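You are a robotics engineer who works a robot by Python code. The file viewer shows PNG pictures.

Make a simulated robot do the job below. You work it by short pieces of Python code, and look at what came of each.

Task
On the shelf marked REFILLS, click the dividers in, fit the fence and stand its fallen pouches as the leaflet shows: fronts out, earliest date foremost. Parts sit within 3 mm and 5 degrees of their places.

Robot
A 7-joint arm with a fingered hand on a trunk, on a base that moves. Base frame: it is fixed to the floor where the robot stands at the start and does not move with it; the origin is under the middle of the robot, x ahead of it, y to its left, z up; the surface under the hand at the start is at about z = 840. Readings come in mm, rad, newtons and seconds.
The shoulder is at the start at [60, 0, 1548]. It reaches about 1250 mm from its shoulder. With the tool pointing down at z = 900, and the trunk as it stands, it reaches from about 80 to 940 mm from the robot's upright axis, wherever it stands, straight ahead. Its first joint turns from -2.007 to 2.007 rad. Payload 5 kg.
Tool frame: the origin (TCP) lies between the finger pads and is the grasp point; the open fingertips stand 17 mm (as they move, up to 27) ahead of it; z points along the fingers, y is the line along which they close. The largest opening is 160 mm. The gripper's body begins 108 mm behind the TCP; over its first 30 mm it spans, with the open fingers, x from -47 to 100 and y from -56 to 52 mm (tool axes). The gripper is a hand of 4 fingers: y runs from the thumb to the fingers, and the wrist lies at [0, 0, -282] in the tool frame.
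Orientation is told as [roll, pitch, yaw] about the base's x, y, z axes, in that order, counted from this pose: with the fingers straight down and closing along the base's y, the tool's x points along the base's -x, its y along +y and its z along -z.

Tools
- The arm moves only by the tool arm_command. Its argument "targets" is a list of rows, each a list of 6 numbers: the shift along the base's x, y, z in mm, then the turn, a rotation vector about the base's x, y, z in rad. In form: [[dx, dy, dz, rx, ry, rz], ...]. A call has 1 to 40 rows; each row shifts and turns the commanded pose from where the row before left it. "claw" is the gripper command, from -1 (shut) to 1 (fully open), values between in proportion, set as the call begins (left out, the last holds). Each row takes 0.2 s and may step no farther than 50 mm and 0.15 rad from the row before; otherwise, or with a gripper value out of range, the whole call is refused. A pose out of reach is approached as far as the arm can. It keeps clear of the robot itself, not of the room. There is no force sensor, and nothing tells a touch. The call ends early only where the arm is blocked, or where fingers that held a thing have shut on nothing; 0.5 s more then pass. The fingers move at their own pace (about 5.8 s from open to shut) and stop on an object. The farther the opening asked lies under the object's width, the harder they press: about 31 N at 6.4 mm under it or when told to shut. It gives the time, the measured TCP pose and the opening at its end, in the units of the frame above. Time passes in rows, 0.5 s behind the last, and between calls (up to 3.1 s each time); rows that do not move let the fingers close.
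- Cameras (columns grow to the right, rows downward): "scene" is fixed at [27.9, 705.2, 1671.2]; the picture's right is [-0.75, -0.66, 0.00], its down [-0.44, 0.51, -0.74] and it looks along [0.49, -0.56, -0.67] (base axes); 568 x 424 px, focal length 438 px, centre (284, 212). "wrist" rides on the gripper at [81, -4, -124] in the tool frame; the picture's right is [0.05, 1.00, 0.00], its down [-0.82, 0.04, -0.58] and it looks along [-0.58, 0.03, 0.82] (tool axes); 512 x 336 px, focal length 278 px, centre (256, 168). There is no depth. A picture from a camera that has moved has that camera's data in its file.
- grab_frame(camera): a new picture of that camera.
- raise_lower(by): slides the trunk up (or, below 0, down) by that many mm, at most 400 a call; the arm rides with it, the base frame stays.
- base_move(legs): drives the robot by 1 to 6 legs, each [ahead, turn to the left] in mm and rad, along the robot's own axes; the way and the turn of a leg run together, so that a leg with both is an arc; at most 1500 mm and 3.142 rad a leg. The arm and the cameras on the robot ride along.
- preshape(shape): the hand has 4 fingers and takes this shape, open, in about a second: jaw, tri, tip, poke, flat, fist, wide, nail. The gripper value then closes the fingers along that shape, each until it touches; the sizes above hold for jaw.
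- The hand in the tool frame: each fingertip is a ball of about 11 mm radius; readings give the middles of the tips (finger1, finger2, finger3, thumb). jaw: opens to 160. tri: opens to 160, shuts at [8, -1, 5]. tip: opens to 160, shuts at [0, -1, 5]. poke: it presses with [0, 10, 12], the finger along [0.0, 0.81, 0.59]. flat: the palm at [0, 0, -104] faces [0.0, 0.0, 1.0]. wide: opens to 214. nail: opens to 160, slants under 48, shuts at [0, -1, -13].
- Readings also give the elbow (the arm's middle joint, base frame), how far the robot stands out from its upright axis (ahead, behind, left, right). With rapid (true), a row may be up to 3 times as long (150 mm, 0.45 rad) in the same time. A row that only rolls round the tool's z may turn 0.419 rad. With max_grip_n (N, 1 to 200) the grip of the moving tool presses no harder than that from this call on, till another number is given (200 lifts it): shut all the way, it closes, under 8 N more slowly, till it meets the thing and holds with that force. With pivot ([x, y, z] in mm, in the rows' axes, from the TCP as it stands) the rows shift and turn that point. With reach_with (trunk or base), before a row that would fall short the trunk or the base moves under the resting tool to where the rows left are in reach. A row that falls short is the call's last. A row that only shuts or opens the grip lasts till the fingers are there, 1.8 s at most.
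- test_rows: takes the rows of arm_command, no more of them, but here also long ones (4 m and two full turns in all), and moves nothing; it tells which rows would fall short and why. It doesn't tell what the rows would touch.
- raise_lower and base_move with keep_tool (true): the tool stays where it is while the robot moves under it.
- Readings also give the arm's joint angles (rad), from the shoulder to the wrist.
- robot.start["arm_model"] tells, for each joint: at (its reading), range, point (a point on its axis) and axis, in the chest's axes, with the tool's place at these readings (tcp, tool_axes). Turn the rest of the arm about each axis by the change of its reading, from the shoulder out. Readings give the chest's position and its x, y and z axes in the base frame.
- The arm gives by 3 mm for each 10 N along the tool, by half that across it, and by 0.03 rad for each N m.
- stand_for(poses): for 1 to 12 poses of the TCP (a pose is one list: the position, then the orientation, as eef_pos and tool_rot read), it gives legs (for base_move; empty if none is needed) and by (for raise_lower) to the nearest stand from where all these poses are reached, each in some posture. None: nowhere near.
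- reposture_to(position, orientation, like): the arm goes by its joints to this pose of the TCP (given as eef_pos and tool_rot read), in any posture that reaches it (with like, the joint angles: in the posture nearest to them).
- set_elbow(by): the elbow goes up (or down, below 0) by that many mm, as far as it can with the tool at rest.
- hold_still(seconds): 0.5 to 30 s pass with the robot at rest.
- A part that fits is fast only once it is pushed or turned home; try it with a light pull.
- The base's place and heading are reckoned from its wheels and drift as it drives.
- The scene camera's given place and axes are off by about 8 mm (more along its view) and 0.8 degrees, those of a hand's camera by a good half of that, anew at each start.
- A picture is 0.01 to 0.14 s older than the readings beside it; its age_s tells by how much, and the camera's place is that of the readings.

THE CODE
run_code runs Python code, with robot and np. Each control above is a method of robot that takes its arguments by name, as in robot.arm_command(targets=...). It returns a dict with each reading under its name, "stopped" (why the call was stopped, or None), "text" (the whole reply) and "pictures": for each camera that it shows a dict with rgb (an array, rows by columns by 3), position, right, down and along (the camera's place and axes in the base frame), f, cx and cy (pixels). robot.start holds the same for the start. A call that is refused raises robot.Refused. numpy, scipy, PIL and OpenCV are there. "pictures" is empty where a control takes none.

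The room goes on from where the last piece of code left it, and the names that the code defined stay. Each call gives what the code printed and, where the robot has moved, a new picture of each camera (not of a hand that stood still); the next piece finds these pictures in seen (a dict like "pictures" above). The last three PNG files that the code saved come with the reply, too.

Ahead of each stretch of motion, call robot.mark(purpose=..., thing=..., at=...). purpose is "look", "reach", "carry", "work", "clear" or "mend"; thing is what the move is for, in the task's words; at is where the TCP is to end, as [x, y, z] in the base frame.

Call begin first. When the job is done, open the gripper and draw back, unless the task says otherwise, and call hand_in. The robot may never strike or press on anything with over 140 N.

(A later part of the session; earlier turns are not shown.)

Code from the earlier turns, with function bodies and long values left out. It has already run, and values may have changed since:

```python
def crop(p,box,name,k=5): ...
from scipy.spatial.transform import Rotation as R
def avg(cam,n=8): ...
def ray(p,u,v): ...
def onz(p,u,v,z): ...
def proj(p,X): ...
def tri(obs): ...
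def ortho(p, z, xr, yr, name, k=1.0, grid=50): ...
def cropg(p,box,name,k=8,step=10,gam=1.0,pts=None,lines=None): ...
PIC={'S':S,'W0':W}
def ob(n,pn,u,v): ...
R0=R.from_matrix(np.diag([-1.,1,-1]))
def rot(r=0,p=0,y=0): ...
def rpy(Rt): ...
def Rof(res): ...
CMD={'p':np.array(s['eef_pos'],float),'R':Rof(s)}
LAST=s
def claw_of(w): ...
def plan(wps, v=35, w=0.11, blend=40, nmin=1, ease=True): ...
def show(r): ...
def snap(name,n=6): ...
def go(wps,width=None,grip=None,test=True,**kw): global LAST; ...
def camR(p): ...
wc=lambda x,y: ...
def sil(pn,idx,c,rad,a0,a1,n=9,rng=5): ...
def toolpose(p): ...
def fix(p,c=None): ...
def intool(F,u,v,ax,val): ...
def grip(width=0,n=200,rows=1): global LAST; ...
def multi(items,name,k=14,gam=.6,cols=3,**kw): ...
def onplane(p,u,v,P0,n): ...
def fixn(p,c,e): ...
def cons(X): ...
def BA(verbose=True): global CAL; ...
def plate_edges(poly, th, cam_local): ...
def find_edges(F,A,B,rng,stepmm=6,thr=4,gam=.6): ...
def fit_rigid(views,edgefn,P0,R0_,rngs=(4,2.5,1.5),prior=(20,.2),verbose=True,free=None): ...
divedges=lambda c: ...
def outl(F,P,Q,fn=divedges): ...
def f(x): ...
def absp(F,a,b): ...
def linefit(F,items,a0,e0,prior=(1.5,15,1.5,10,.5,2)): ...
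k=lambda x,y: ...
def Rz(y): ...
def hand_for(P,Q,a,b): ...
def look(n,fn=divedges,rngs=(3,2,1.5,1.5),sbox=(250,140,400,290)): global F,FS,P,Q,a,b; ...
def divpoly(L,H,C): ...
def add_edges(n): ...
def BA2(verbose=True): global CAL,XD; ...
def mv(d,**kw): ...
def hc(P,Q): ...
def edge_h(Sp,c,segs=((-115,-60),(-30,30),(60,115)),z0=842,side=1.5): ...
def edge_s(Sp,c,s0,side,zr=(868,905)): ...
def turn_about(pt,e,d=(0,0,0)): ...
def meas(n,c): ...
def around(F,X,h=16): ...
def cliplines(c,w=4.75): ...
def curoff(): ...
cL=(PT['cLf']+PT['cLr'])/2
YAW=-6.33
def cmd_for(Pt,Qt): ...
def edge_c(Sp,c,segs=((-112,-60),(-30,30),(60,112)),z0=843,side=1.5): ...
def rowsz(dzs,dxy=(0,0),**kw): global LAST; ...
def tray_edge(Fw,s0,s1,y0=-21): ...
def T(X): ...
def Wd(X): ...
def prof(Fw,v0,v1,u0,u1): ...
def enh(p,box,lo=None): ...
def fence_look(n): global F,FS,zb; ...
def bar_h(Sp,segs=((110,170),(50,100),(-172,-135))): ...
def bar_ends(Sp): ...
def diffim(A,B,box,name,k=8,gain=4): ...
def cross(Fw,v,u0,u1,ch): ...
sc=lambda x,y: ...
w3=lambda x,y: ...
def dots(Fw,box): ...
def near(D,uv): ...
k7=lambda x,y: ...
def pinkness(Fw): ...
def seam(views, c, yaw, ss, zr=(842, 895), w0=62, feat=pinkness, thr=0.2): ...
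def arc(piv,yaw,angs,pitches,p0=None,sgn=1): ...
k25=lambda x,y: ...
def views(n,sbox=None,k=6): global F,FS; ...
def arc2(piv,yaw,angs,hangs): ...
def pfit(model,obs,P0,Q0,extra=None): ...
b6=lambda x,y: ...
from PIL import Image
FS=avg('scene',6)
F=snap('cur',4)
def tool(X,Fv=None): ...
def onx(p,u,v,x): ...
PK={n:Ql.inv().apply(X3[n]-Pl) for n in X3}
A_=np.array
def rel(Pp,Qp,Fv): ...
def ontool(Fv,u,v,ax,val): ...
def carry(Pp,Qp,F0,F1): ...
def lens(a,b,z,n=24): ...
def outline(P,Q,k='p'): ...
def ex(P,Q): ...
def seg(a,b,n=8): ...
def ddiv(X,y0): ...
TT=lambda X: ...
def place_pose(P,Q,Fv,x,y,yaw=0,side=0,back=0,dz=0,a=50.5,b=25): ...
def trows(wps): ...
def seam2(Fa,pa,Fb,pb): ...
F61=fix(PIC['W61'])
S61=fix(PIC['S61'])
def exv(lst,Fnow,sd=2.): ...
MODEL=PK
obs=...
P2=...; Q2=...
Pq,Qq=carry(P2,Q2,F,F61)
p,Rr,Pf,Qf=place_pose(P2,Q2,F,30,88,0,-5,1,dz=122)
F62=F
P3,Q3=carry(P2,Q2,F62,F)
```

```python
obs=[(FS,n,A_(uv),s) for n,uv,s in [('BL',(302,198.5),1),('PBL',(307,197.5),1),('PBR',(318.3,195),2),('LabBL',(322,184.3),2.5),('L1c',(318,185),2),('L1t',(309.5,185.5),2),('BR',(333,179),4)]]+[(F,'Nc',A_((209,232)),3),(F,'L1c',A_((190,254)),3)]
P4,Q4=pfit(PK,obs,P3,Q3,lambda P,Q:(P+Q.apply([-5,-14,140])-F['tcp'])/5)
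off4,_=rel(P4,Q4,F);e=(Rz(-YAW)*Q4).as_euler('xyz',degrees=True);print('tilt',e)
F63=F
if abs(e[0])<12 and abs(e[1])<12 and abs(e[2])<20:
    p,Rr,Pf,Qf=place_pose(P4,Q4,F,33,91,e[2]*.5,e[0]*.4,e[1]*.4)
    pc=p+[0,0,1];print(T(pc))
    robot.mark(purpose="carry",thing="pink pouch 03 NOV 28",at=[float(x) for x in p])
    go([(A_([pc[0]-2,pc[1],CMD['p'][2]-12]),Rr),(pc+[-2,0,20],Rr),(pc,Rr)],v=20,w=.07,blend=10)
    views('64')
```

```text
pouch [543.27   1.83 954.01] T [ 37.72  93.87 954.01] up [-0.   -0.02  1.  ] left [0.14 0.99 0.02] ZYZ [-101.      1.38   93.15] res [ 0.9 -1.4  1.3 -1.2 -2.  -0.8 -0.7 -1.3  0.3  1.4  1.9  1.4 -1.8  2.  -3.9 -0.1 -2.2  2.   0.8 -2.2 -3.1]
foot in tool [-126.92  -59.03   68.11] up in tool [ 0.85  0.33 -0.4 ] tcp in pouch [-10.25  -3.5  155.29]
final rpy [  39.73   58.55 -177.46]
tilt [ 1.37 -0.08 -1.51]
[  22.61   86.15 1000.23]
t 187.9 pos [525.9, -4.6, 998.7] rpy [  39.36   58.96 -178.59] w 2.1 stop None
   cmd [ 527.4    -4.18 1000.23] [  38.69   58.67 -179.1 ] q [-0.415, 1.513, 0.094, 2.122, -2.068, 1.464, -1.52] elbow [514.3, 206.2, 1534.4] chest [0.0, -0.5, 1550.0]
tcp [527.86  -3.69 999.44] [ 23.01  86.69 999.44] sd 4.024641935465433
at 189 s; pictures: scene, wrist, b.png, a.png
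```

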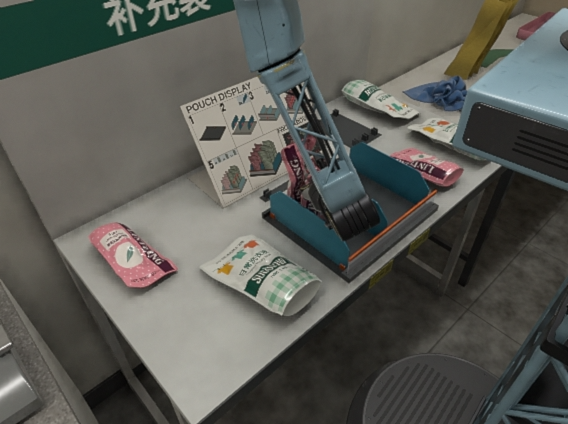

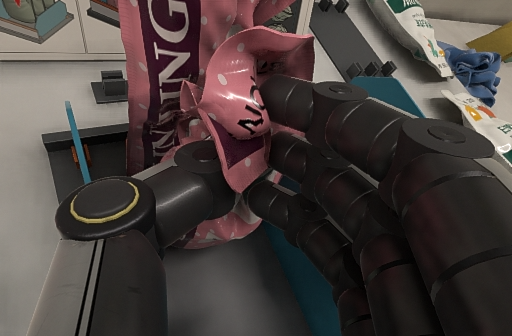

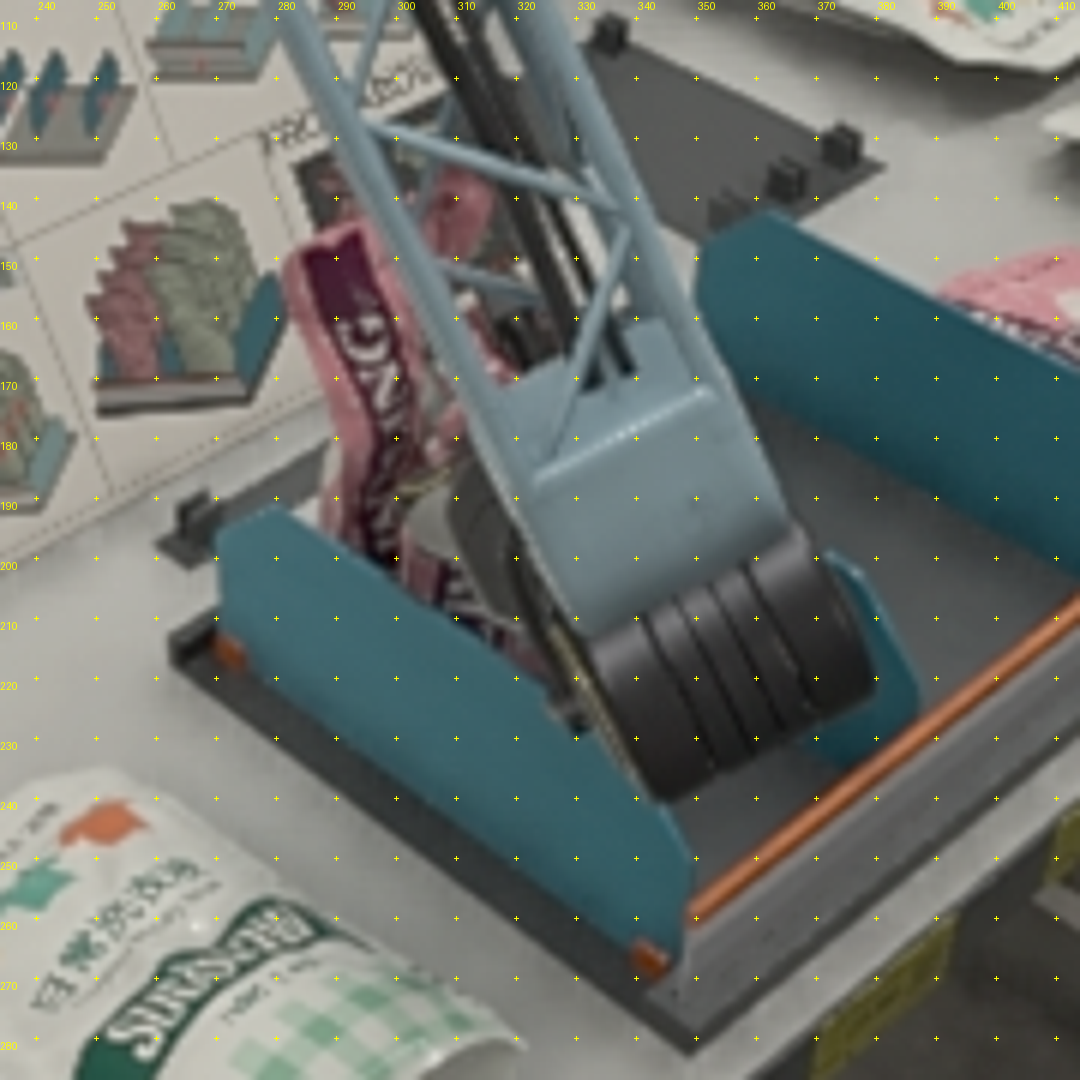

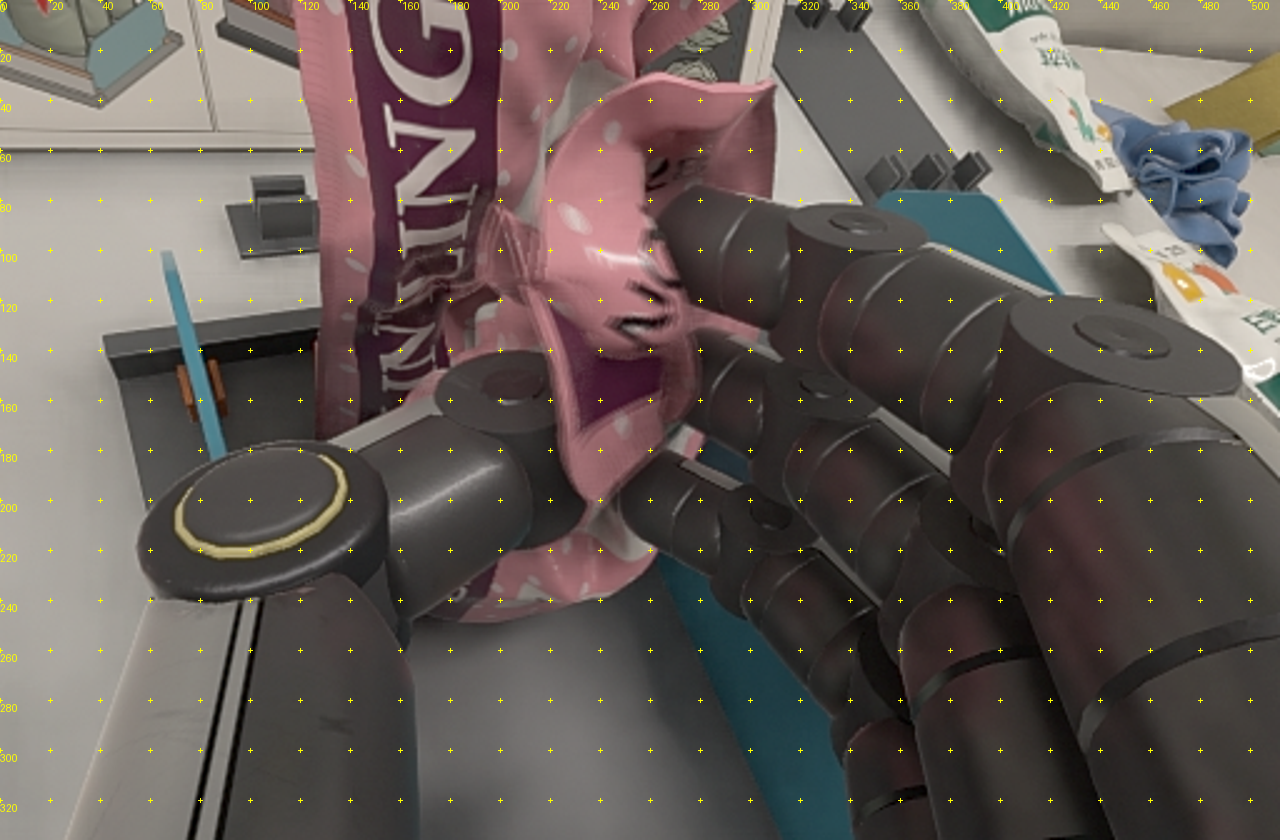

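```python
mv((4,0,-4),nmin=1,ease=False)
robot.mark(purpose="clear",thing="pink pouch 03 NOV 28",at=[float(x) for x in CMD['p']+[-70,40,80]])
Fa=fix(snap('W65a',1))
grip(70,25,rows=2)
views('65');cropg(Fa,(0,0,512,336),'c.png',2,step=20,gam=.7)
```

```text
t 192.8 pos [531.5, -5.7, 996.8] rpy [  39.42   59.07 -178.48] w 0.5 stop None
   cmd [531.38  -4.62 996.23] [  38.69   58.67 -179.1 ] q [-0.415, 1.515, 0.089, 2.11, -2.07, 1.459, -1.527] elbow [519.3, 205.2, 1533.6] chest [-0.1, -0.6, 1550.0]
t 194.7 pos [532.4, -4.5, 993.7] rpy [  38.9    58.96 -178.93] w 76.9 stop None
   cmd [531.38  -4.62 996.23] [  38.69   58.67 -179.1 ] q [-0.414, 1.518, 0.089, 2.107, -2.073, 1.452, -1.525] elbow [515.8, 206.8, 1535.7] chest [0.1, -0.6, 1549.8]
[[30.2, 46.6, 6.2], [0.2, 45.8, 5.7], [-29.6, 46.1, 5.3], [0.5, -55.2, 3.3]]
tcp [532.82  -5.08 994.72] [ 28.09  85.86 994.72] sd 3.842851690037824
at 196 s; pictures: scene, wrist, b.png, a.png, c.png
```

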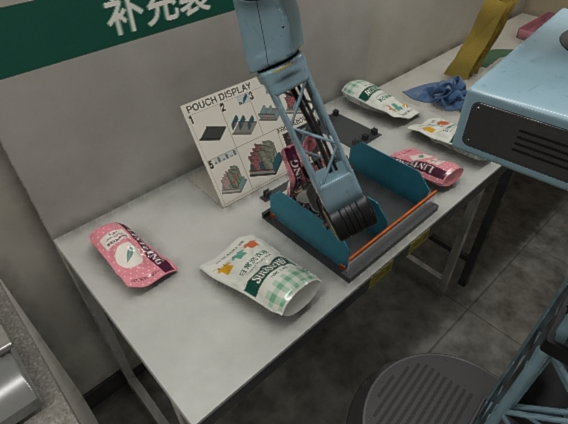

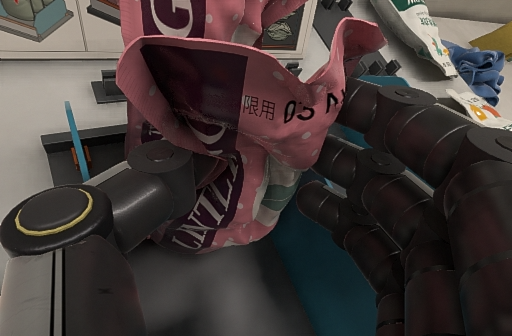

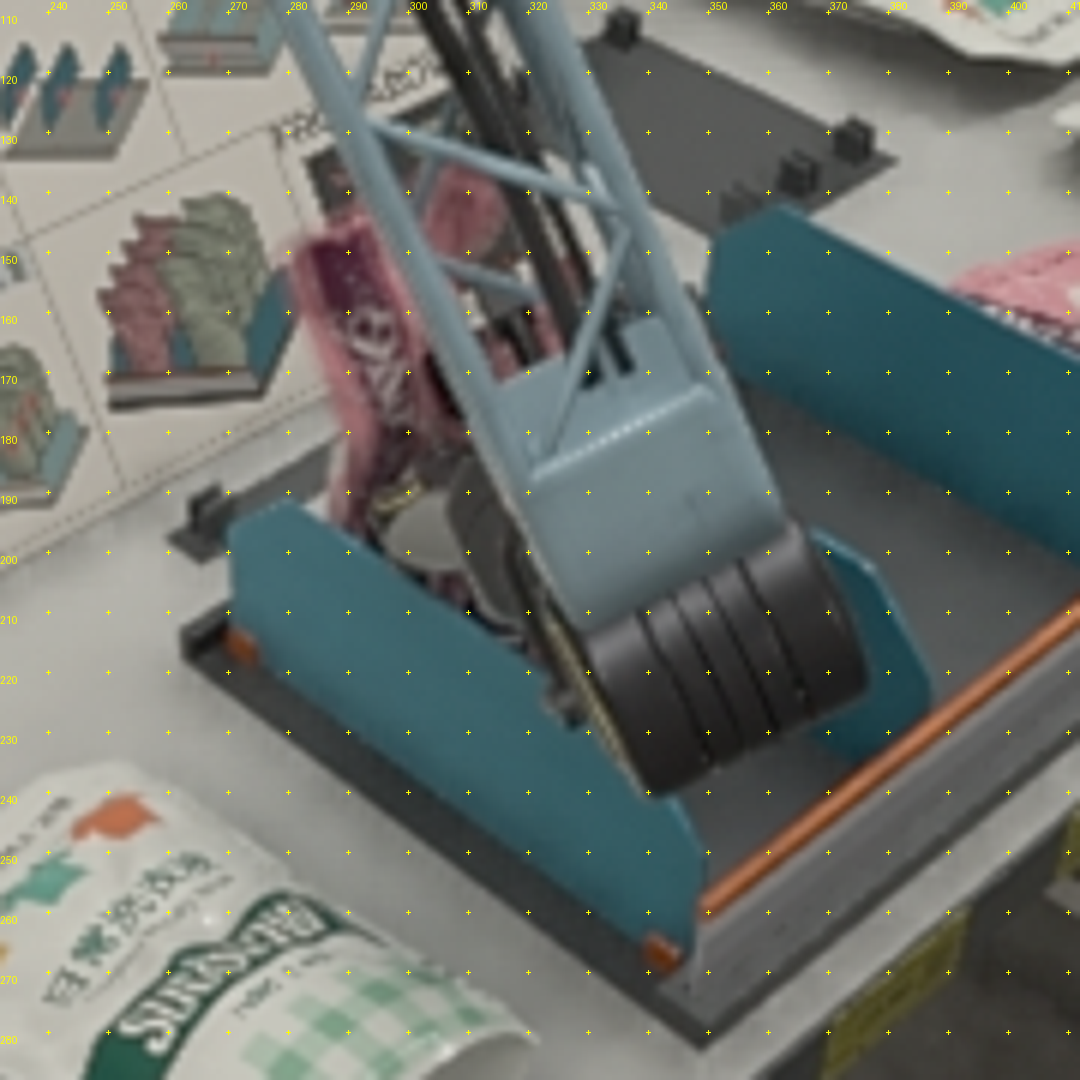

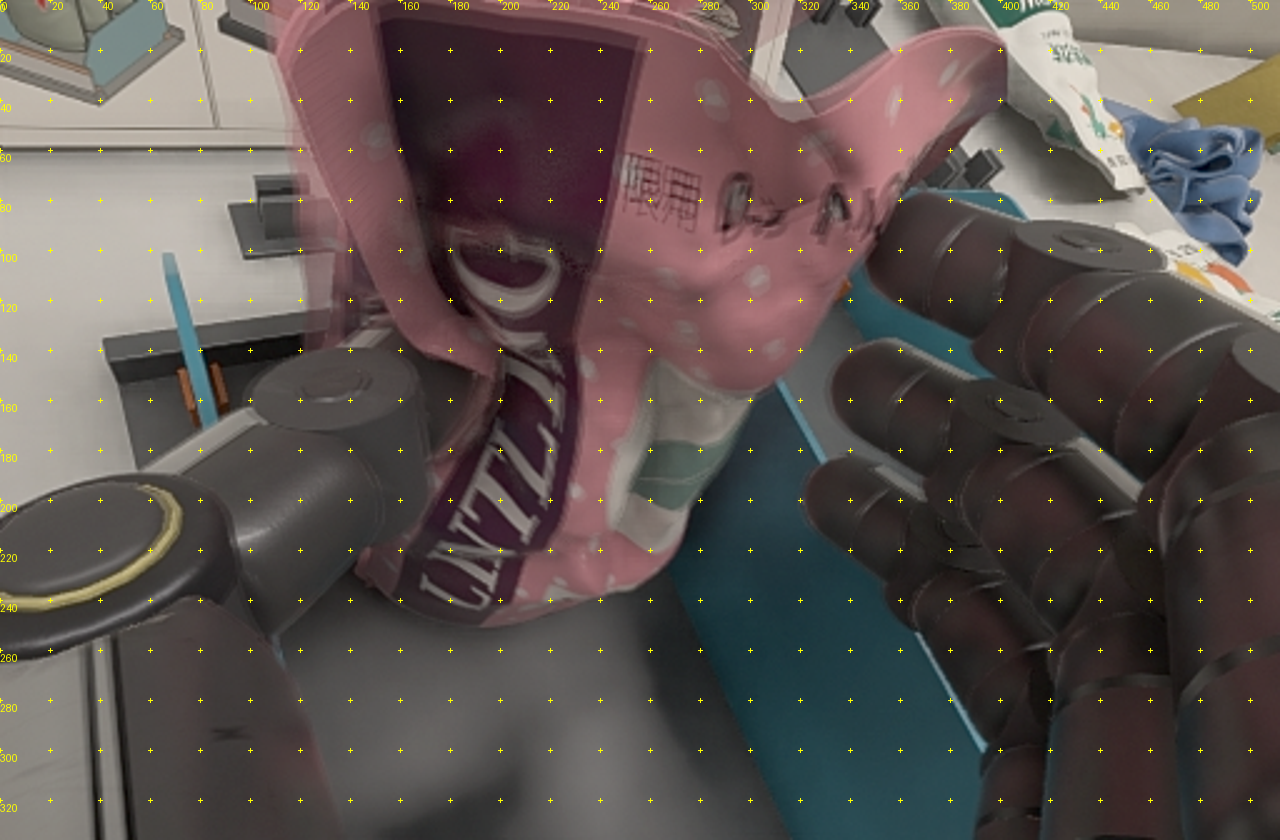

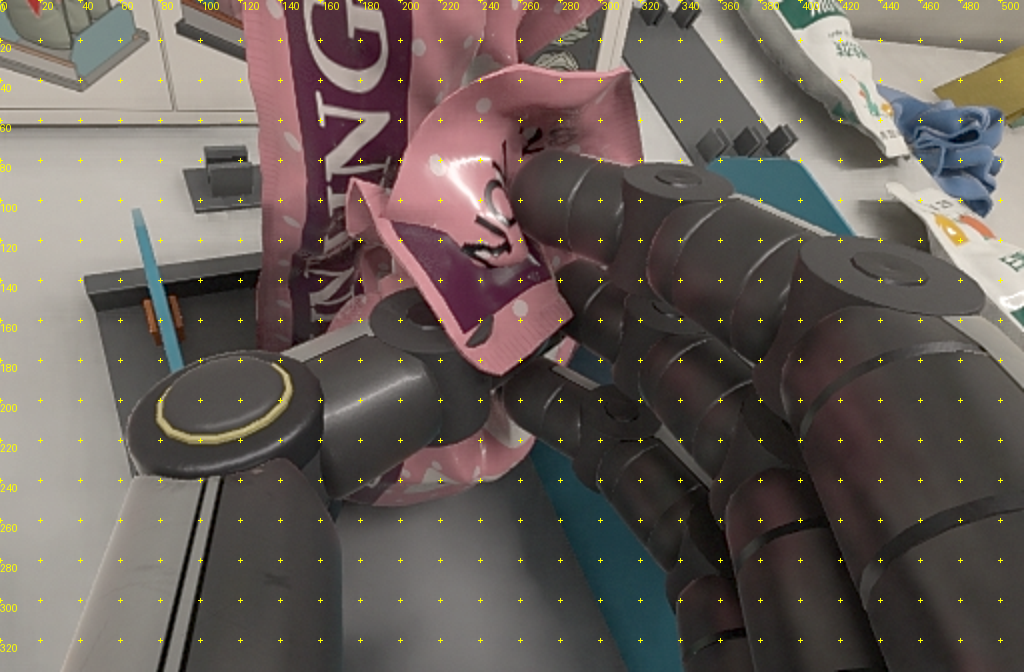

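```python
views('66');print(F['tips'],F['w']);print(TT(F['tcp']+F['R'].apply(F['tips'])));print((Rz(-YAW)*F['R']).as_matrix().T)
```

```text
tcp [532.74  -4.99 994.83] [ 28.    85.93 994.83] sd 2.5367741927352423
[[ 30.2  46.6   6.2]
 [  0.2  45.8   5.7]
 [-29.6  46.1   5.3]
 [  0.5 -55.2   3.3]] 76.9
[[  27.89   45.51 1033.4 ]
 [  12.44   44.43 1007.7 ]
 [  -3.32   42.39  982.48]
 [  54.65  130.52  975.87]]
[[ 0.51  0.07  0.85]
 [-0.43 -0.84  0.33]
 [ 0.74 -0.54 -0.4 ]]
at 197 s; pictures: b.png, a.png
```

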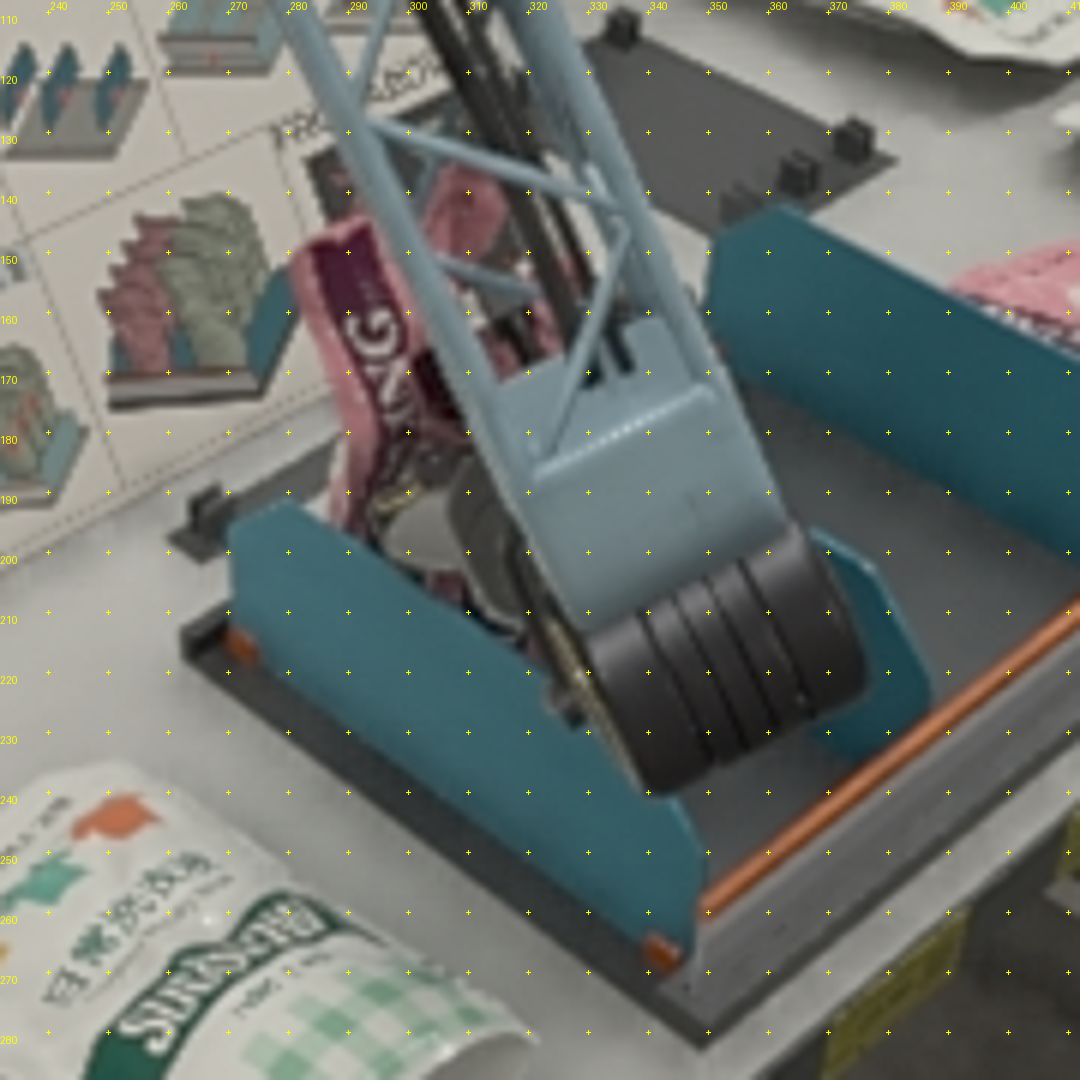

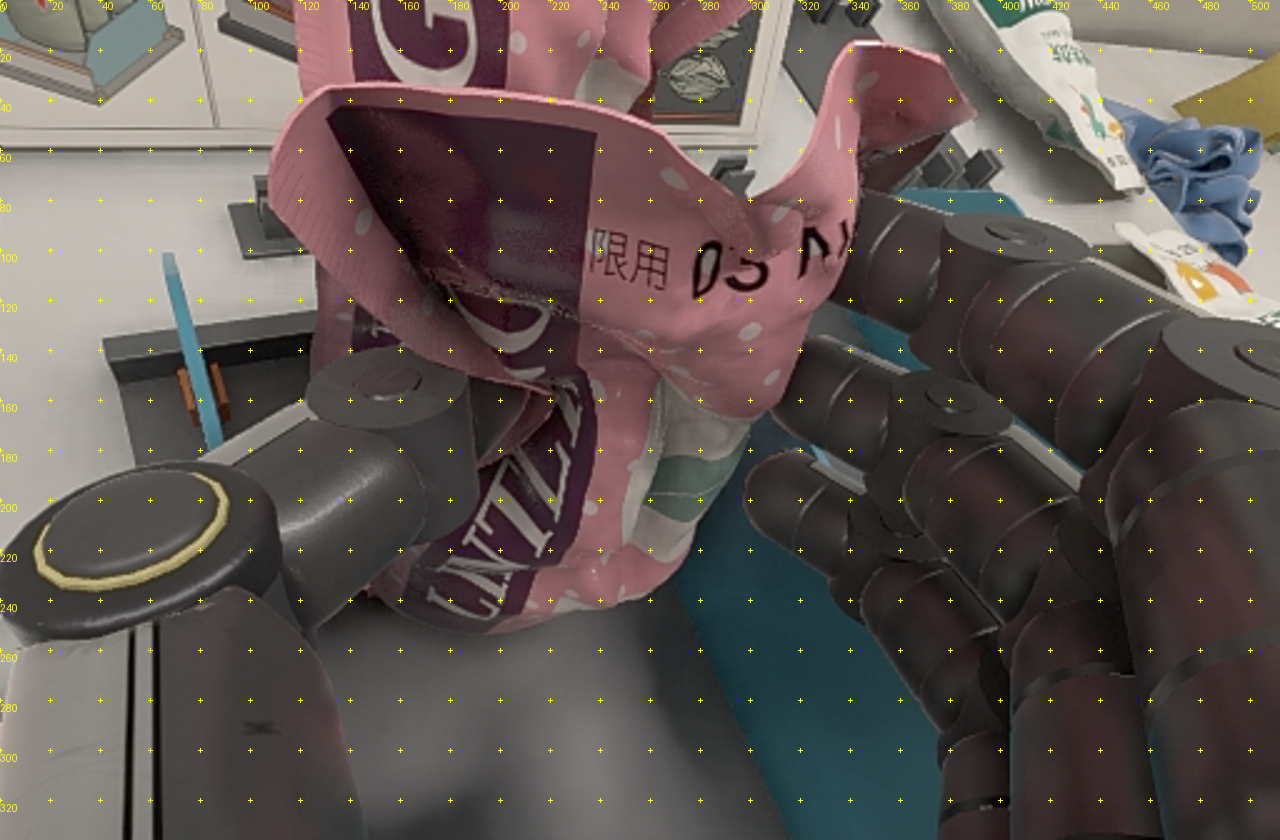

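```python
p0=CMD['p'].copy();Rl=CMD['R']*R.from_euler('z',8,degrees=True)
print((Rz(-YAW)*Rl).as_matrix().T)
go([(p0+Rz(YAW).apply([-7,10,12]),Rl)],width=150,nmin=14,ease=False)
Fa=fix(snap('W67a',1))
go([(p0+Rz(YAW).apply([-30,25,25]),None),(p0+Rz(YAW).apply([-85,30,70]),None)],v=18)
views('67',sbox=(260,120,400,280),k=7);cropg(Fa,(0,0,512,336),'c.png',2,step=20,gam=.7)
```

```text
[[ 0.45 -0.05  0.89]
 [-0.5  -0.84  0.2 ]
 [ 0.74 -0.54 -0.41]]
t 200.2 pos [526.5, 7.5, 1006.8] rpy [ 26.47  62.97 166.85] w 148.8 stop None
   cmd [ 525.52    6.09 1008.23] [ 26.58  63.01 167.06] q [-0.398, 1.491, 0.129, 2.138, -2.065, 1.485, -1.403] elbow [521.8, 202.3, 1544.8] chest [-0.3, -0.0, 1549.2]
t 202.2 pos [448.6, 34.7, 1063.8] rpy [ 26.3   62.91 166.96] w 148.8 stop None
   cmd [ 450.2    34.57 1066.23] [ 26.58  63.01 167.06] q [-0.456, 1.443, 0.243, 2.313, -1.946, 1.592, -1.304] elbow [502.3, 225.9, 1570.6] chest [-0.4, 0.3, 1549.2]
tcp [ 448.47   36.29 1065.85] [ -60.31  117.67 1065.85] sd 2.1850333397773825
at 202 s; pictures: scene, wrist, b.png, a.png, c.png
```

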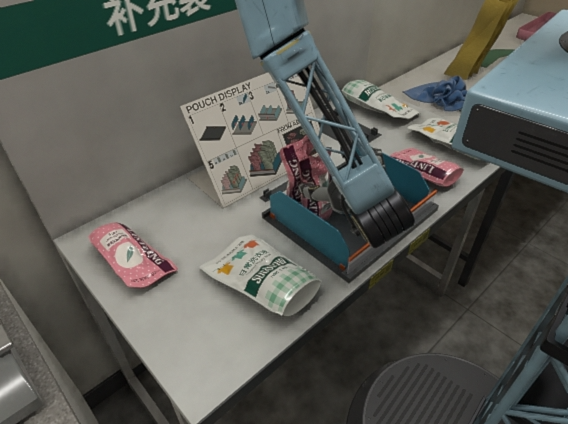

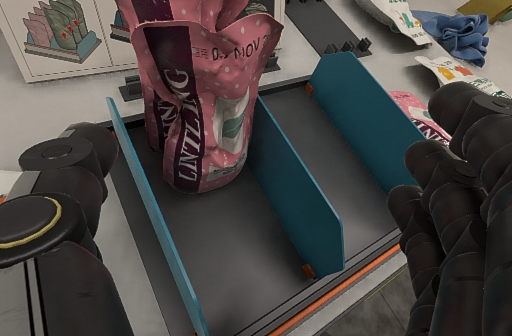

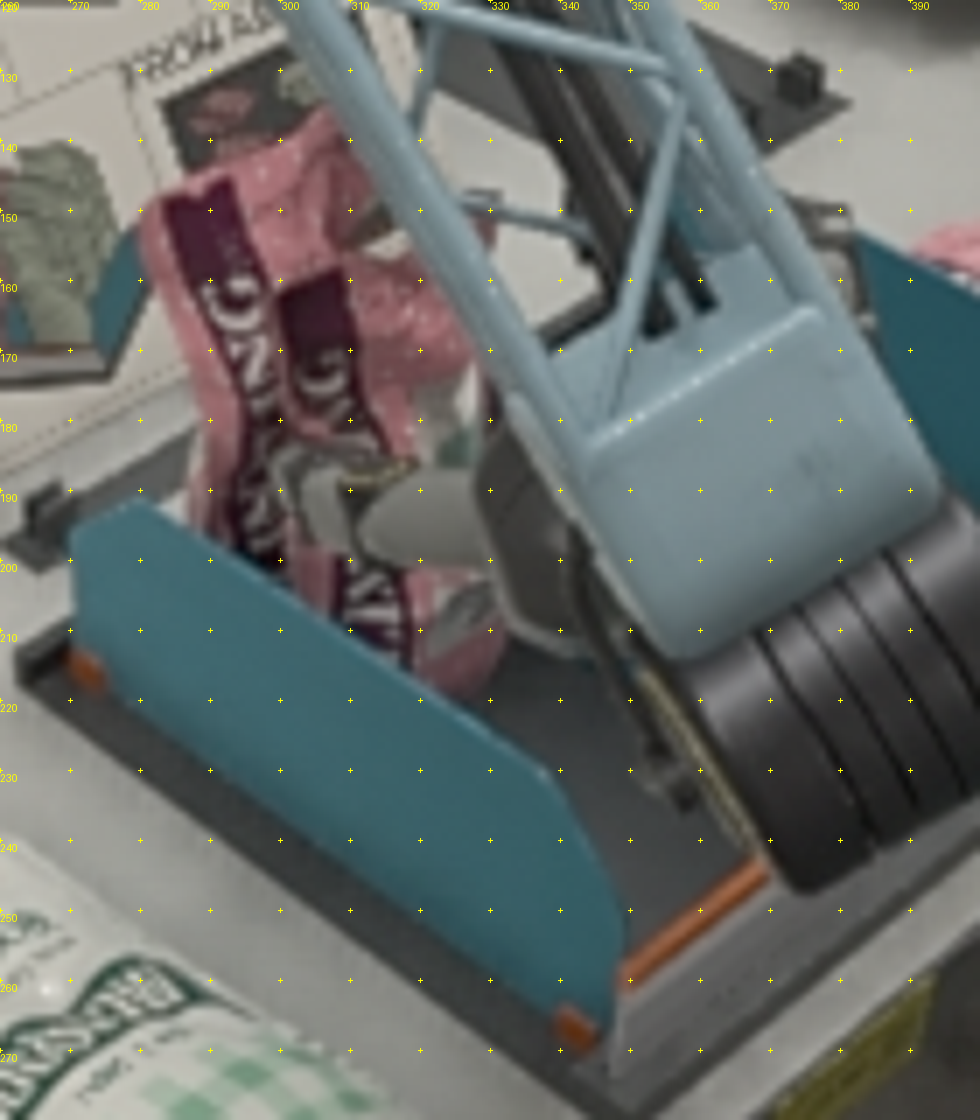

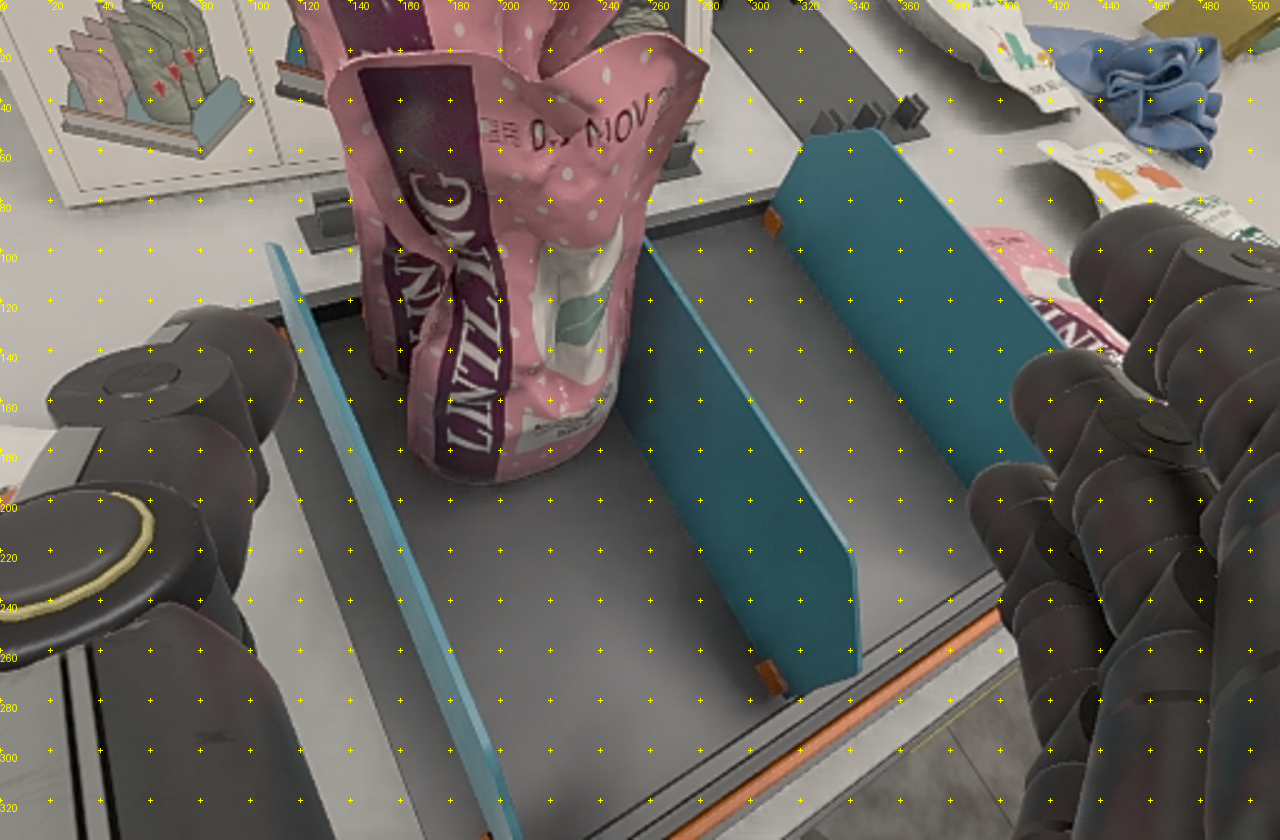

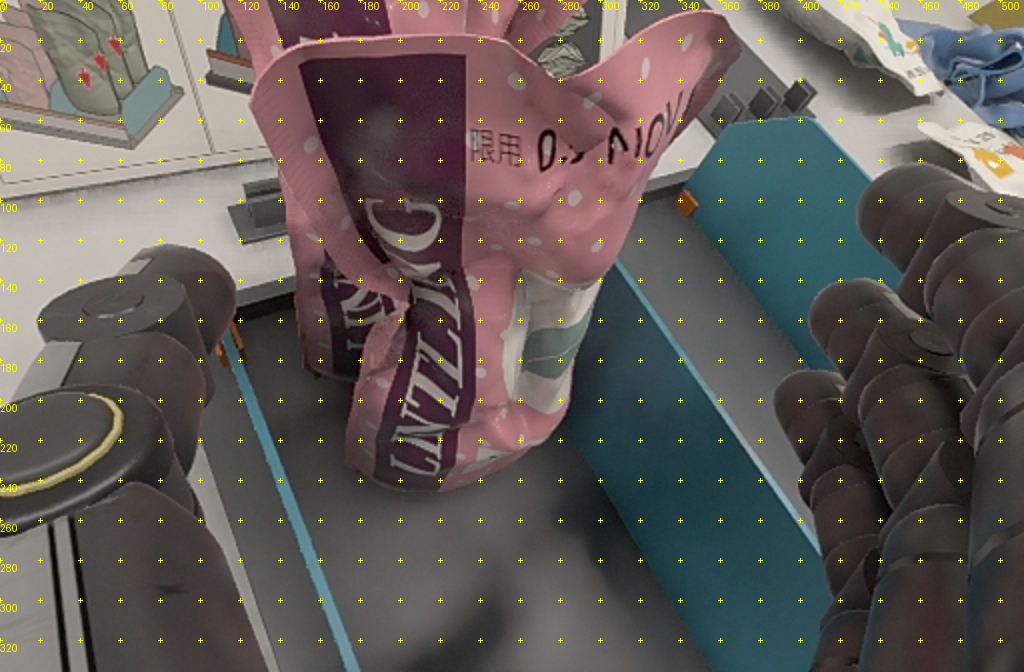

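```python
F67=F;S67=FS
for uv in [(168,182),(151,150),(175,188),(198,193.5),(220,186),(240,168)]: print(uv,T(onz(F,*uv,844)))
cropg(F,(130,110,270,210),'a.png',8,gam=.6,step=10,lines=outline(Wd([35,88,843.5]),Rz(YAW))[:1]+outline(Wd([102,88,843.5]),Rz(YAW))[:1])
S58=fix(PIC['S58'])
cropg(S58,(335,70,495,200),'b.png',8,gam=.8,step=5)
ims=[PIC[n]['rgb'] for n in ['W0','W1','W4','W26']]
a=np.vstack([np.hstack(ims[0:2]),np.hstack(ims[2:4])]);a=(255*(a/255.)**.8).astype('uint8')
Image.fromarray(a).resize((1536,1008),Image.BICUBIC).save('c.png')
print(edge_c(PIC['S67'],cL))
```

```text
(168, 182) [ 49.17 128.58 844.  ]
(151, 150) [101.87 131.6  844.  ]
(175, 188) [ 38.01 123.75 844.  ]
(198, 193.5) [ 19.82 100.37 844.  ]
(220, 186) [ 18.57  69.42 844.  ]
(240, 168) [ 33.08  30.89 844.  ]
[842.7, 842.7, 843.2]
at 202 s; pictures: a.png, b.png, c.png
```

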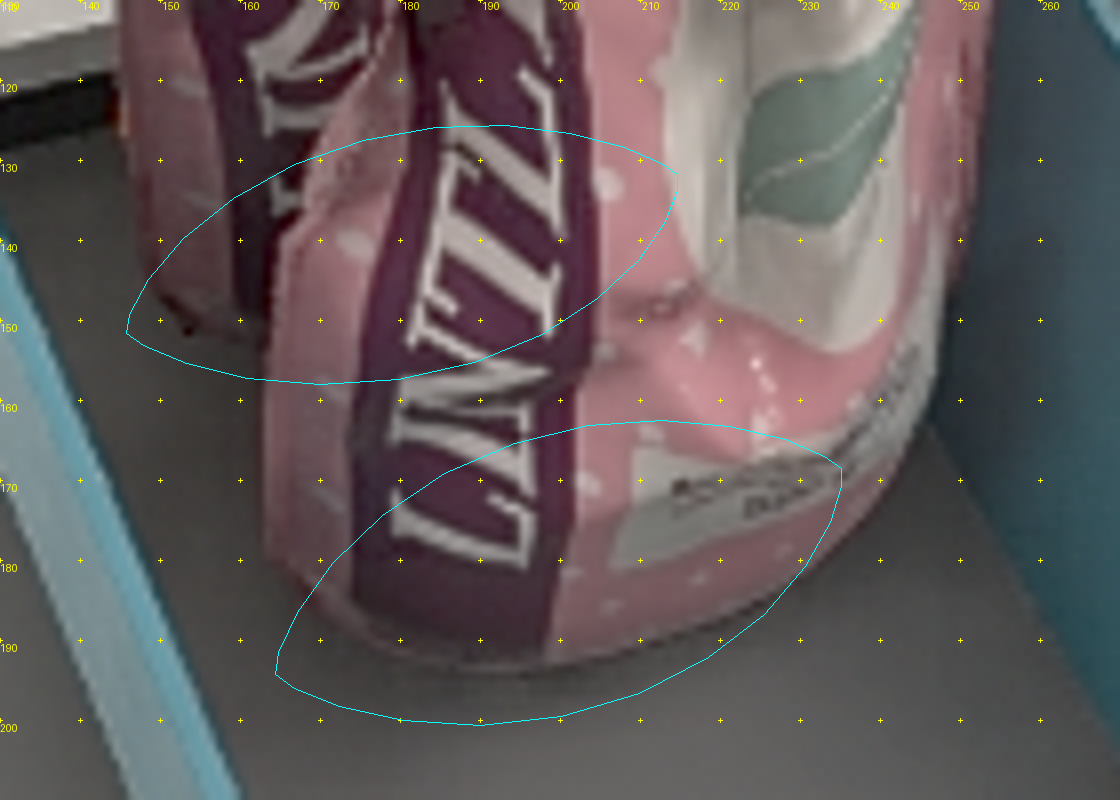

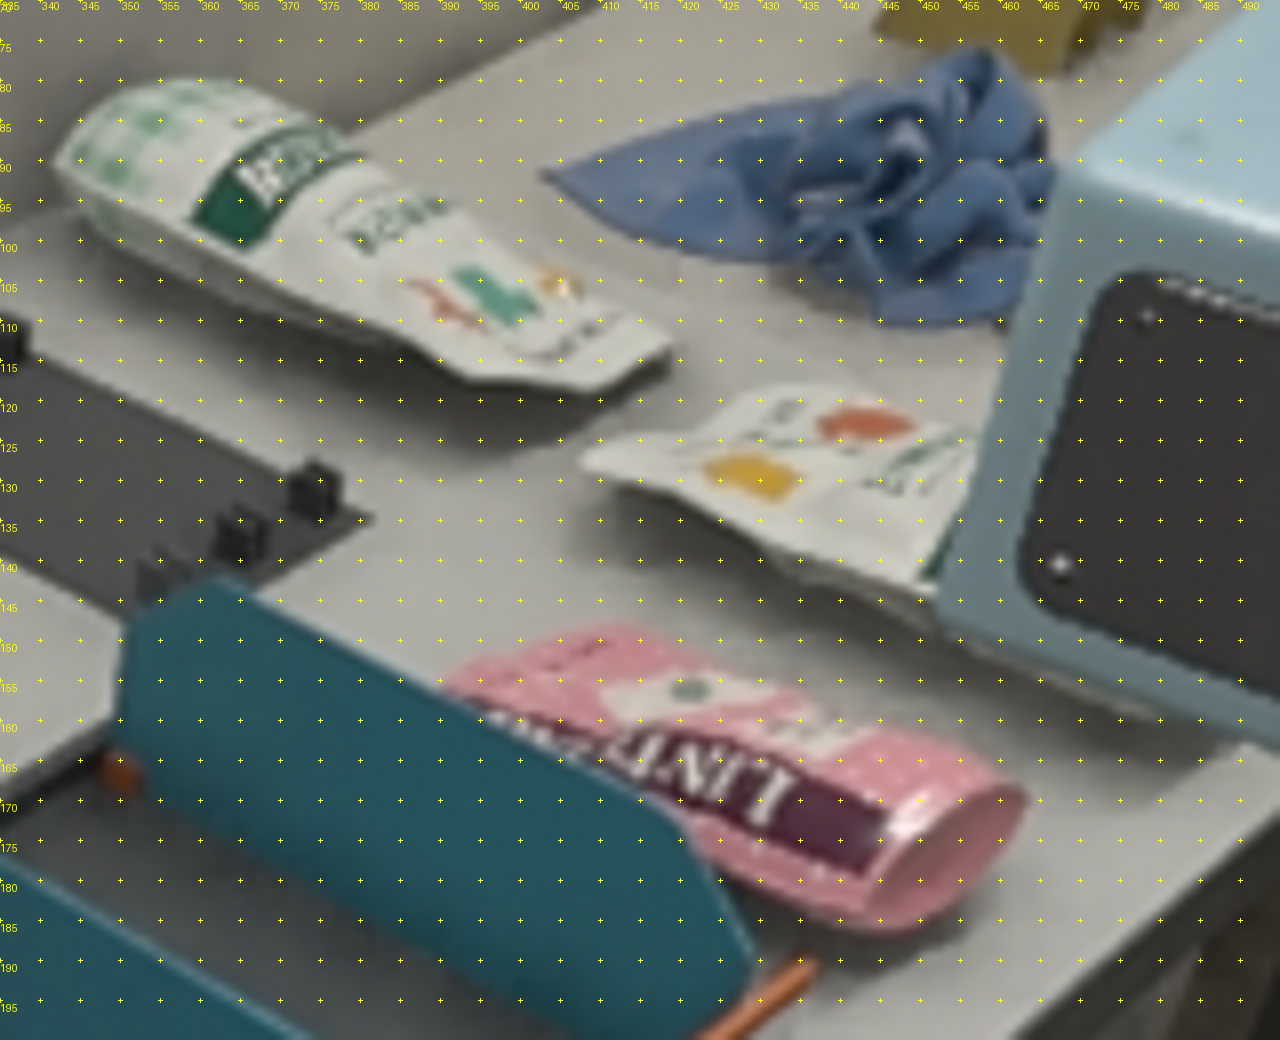

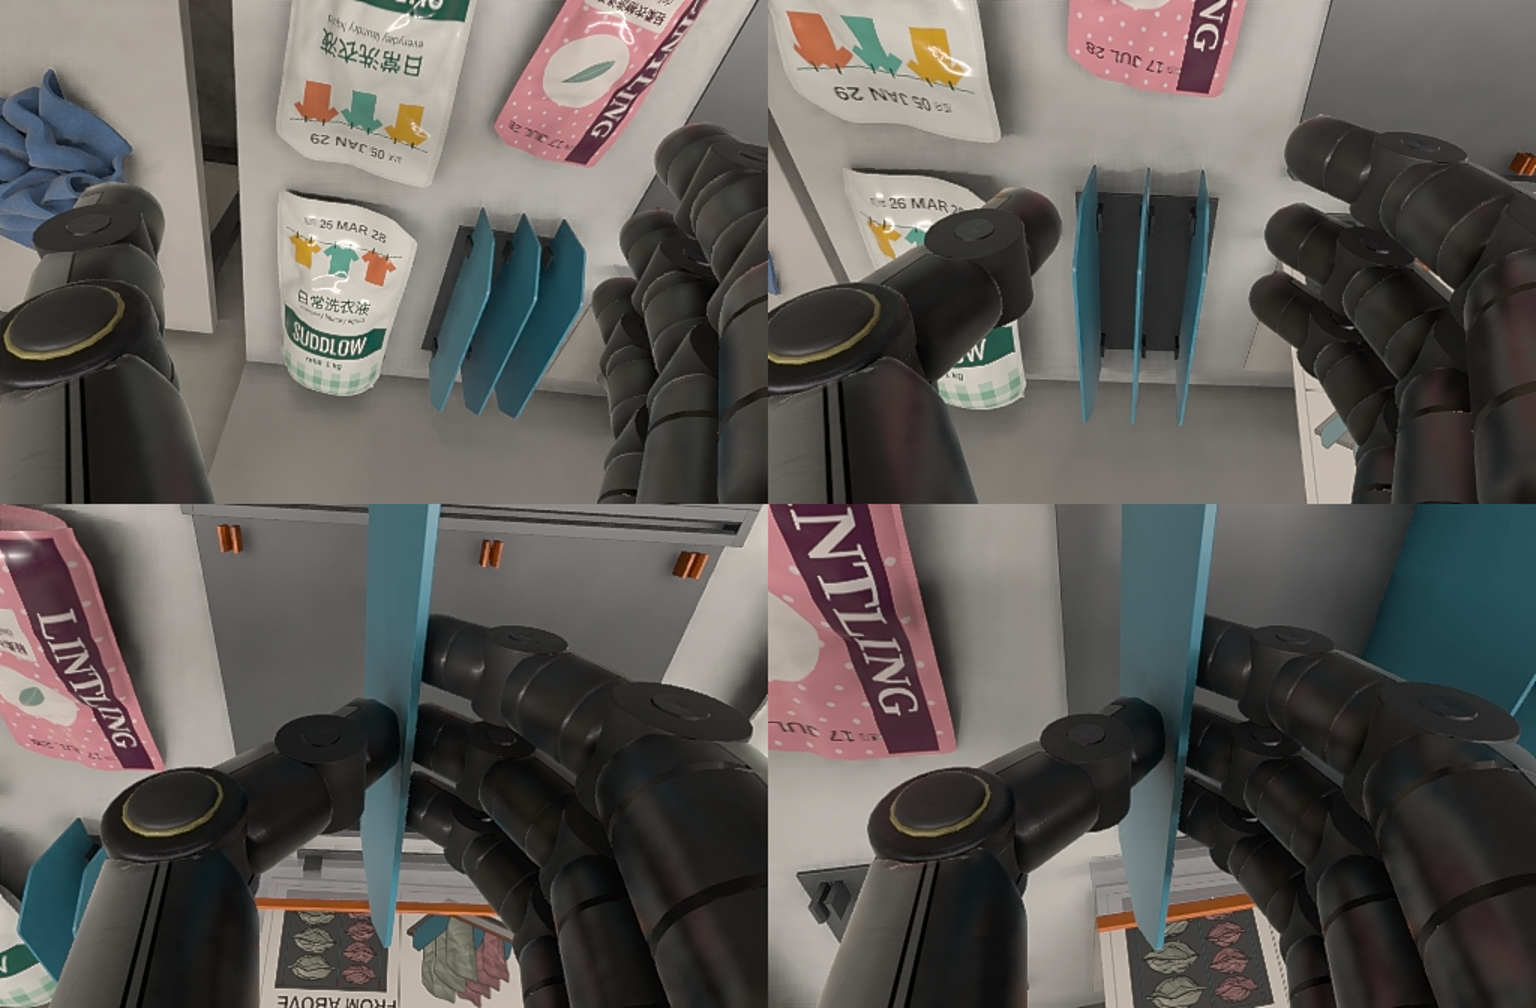

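```python
W0,W1,W4,W26=[fix(PIC[n]) for n in ['W0','W1','W4','W26']]
k=1/1.5
print('R TL',*tri([(W0,592*k,167*k),(W1,(1222-768)*k,97*k),(W4,163*k,(769-504)*k),(W26,(957-768)*k,(752-504)*k)]))
print('R CL',*tri([(W0,494*k,125*k),(W1,(1068-768)*k,57*k),(S58,413,147.5)]))
print('R BL',*tri([(W4,68*k,(522-504)*k),(S58,443,183)]))
print('R BR',onz(S58,463.5,170,864))
print('W05 TL',*tri([(W0,430*k,187*k),(W1,(1000-768)*k,142*k),(S58,407,127.5)]))
print('W05 CL',*tri([(W0,277*k,137*k),(W1,(777-768)*k,93*k),(S58,440,118)]))
print('W26 TL',*tri([(W0,281*k,190*k),(W1,(843-768)*k,168*k),(S58,419.5,112.5)]))
print('W26 CL',*tri([(W0,417*k,241*k),(S58,393,117)]))
o=seam([W0,W4,W26],A_([480,-420,0]),-10,[-40,-10,20,50])
```

```text
R TL [ 551.74 -360.42  841.17] [array([1. , 0.2]), array([-1.7, -0.4]), array([1.2, 0.8]), array([-1. , -1.1])]
R CL [ 509.41 -482.11  848.75] [array([-0.1,  0.8]), array([-1.1, -3. ]), array([-0.7, -0.2])]
R BL [ 332.11 -320.64  886.96] [array([0.4, 0.3]), array([ 0.1, -0. ])]
R BR [ 321.81 -449.44  864.  ]
W05 TL [ 568.44 -543.26  873.33] [array([-0. , -0.1]), array([-0.1, -0.4]), array([-0.2, -0.1])]
W05 CL [ 522.99 -704.13  861.44] [array([-2.5, -2.7]), array([ 7.2, -0.9]), array([-0.3, -1.7])]
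W26 TL [ 596.16 -704.9   846.67] [array([0.5, 1.6]), array([-0.2,  1.5]), array([1. , 0.8])]
W26 CL [ 629.11 -551.92  886.64] [array([0. , 0.5]), array([0.2, 0.2])]
1 -40 [  0.2  72.6 860. ]
1 -10 [  0.2  74.1 857. ]
1 20 [  0.2  74.5 851. ]
1 50 [  0.1  73.3 842. ]
-1 -40 None
-1 -10 None
-1 20 None
-1 50 None
at 202 s; pictures: none, as the robot has not moved
```

```python
g=A_([478,-413,868.]);Rg=rot(0,-10,172)
way=[((440,-150,1085),rot(5,40,172)),((475,-370,1040),rot(0,8,172)),(g+[15,-2,75],Rg)]
t=trows(way+[(g,Rg),(g+[-50,0,150],rot(0,40,173)),(Wd([-60,-100,1130]),rot(0,58,174)),(Wd([-35,88,1115]),rot(0,62,174)),(Wd([-35,88,990]),None)])
robot.mark(purpose="reach",thing="pink pouch 17 JUL 28",at=[float(x) for x in g])
go(way,width=142,v=42,w=.13)
views('68')
```

```text
would fall short: row 1, 2, 3, 4, 5, 6, 7 (row 1: joint 4 at its end (1 is at the shoulder); short by 84.0 mm and 0.279 rad; another posture of the arm reaches the last pose; with reach_with the robot looks for a place from which the rows are in reach)
fingertips at the last pose, as now bent (base frame): [[481.0, -83.0, 1012.0], [467.0, -81.0, 985.0], [453.0, -79.0, 959.0], [483.0, 91.0, 986.0]]
TEST: would fall short: row 4, 5, 6, 8, 9, 10, 11, 12 (row 4: joint 4 at its end (1 is at the shoulder); short by 23.0 mm and 0.07 rad; another posture of the arm reaches the last pose; with reach_with the robot looks for a place from which the rows are in reach)
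fingertips at the last pose, as now bent (base frame): [[509.0, -504.0, 930.0], [480.0, -499.0, 935.0], [451.0, -495.0, 940.0], [505.0, -328.0, 937.0]]
Traceback (most recent call last):
  File "code113", line 5, in <module>
    go(way,width=142,v=42,w=.13)
    ~~^^^^^^^^^^^^^^^^^^^^^^^^^^
  File "code6", line 8, in go
    if not t['text'].startswith('every row is in reach'): print('TEST:',t['text']); raise RuntimeError('falls short')
                                                                                    ^^^^^^^^^^^^^^^^^^^^^^^^^^^^^^^^^
RuntimeError: falls short
at 202 s; pictures: scene, wrist
```

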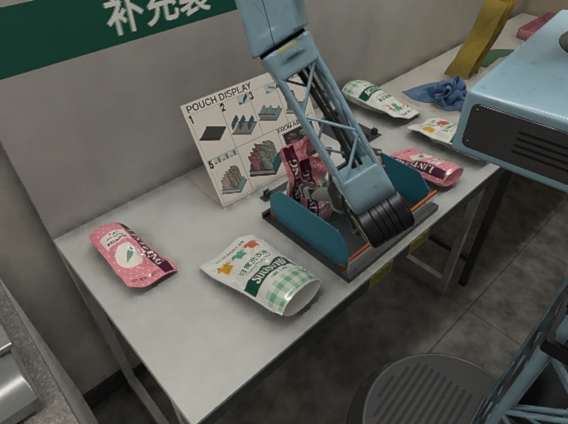

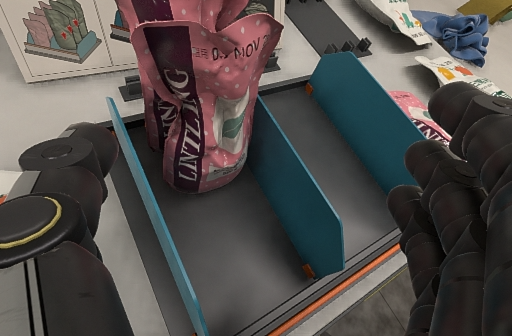

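```python
def pose(p,Rr): return [float(x) for x in p]+[float(x) for x in (Rr*R0.inv()).as_euler('xyz')]
PS={'R':(g,Rg),'RO':((770,415,870),rot(0,-18,0)),'W05':((470,-620,870),rot(0,-10,172)),'W12':((560,240,870),rot(0,-10,174)),'W26':((700,-640,870),rot(0,-12,-10)),
 'p4h':(Wd([-104,88,1115]),rot(0,62,174)),'p4':(Wd([-104,88,990]),rot(0,70,174)),'w3h':(Wd([-92,-73,1150]),rot(0,62,174)),'w3':(Wd([-92,-73,1015]),rot(0,70,174))}
print(robot.stand_for(poses=[pose(*v) for v in PS.values()])['text'])
for k_ in PS: print(k_,robot.stand_for(poses=[pose(*PS[k_])])['text'].replace('\n',' '))
print(LAST['text'])
```

```text
legs: None
by: None
R legs: [] by: 0.0
RO legs: [[0.0, 0.785], [106.1, 0.0], [0.0, -0.785]] by: 0.0
W05 legs: [[0.0, -0.785], [106.1, 0.0], [0.0, 0.785]] by: -100.0
W12 legs: [] by: 0.0
W26 legs: [[0.0, -0.785], [212.1, 0.0], [0.0, 0.785]] by: 0.0
p4h legs: [[0.0, 0.785], [-106.1, 0.0], [0.0, -0.785]] by: 0.0
p4 legs: [] by: -100.0
w3h legs: [[0.0, -0.785], [-106.1, 0.0], [0.0, 0.785]] by: 0.0
w3 legs: [] by: 0.0
time_s: 202.2
eef_pos: [448.6, 34.7, 1063.8]
tool_rot: [0.459, 1.098, 2.914]
gripper_width: 148.8
shape: jaw
fingertips: [[29.9, 85.8, 6.0], [0.1, 85.3, 6.1], [-30.9, 84.9, 5.8], [0.6, -88.6, 3.7]]
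joint angles: [-0.456, 1.443, 0.243, 2.313, -1.946, 1.592, -1.304]
elbow: [502.3, 225.9, 1570.6]
joints allow a turn about the tool's z of: [4.538, -1.745]
trunk travel left (down, up): [-903.0, 87.0]
robot x, y, heading: [0.6, -3.6, 0.001]
stands out: [602.0, 310.0, 350.0, 350.0]
chest position: [-0.4, 0.3, 1549.2]
chest axes: [[1.0, 0.0, 0.0], [0.0, 1.0, -0.0004], [0.0, 0.0004, 1.0]]
at 202 s; pictures: scene, wrist
```

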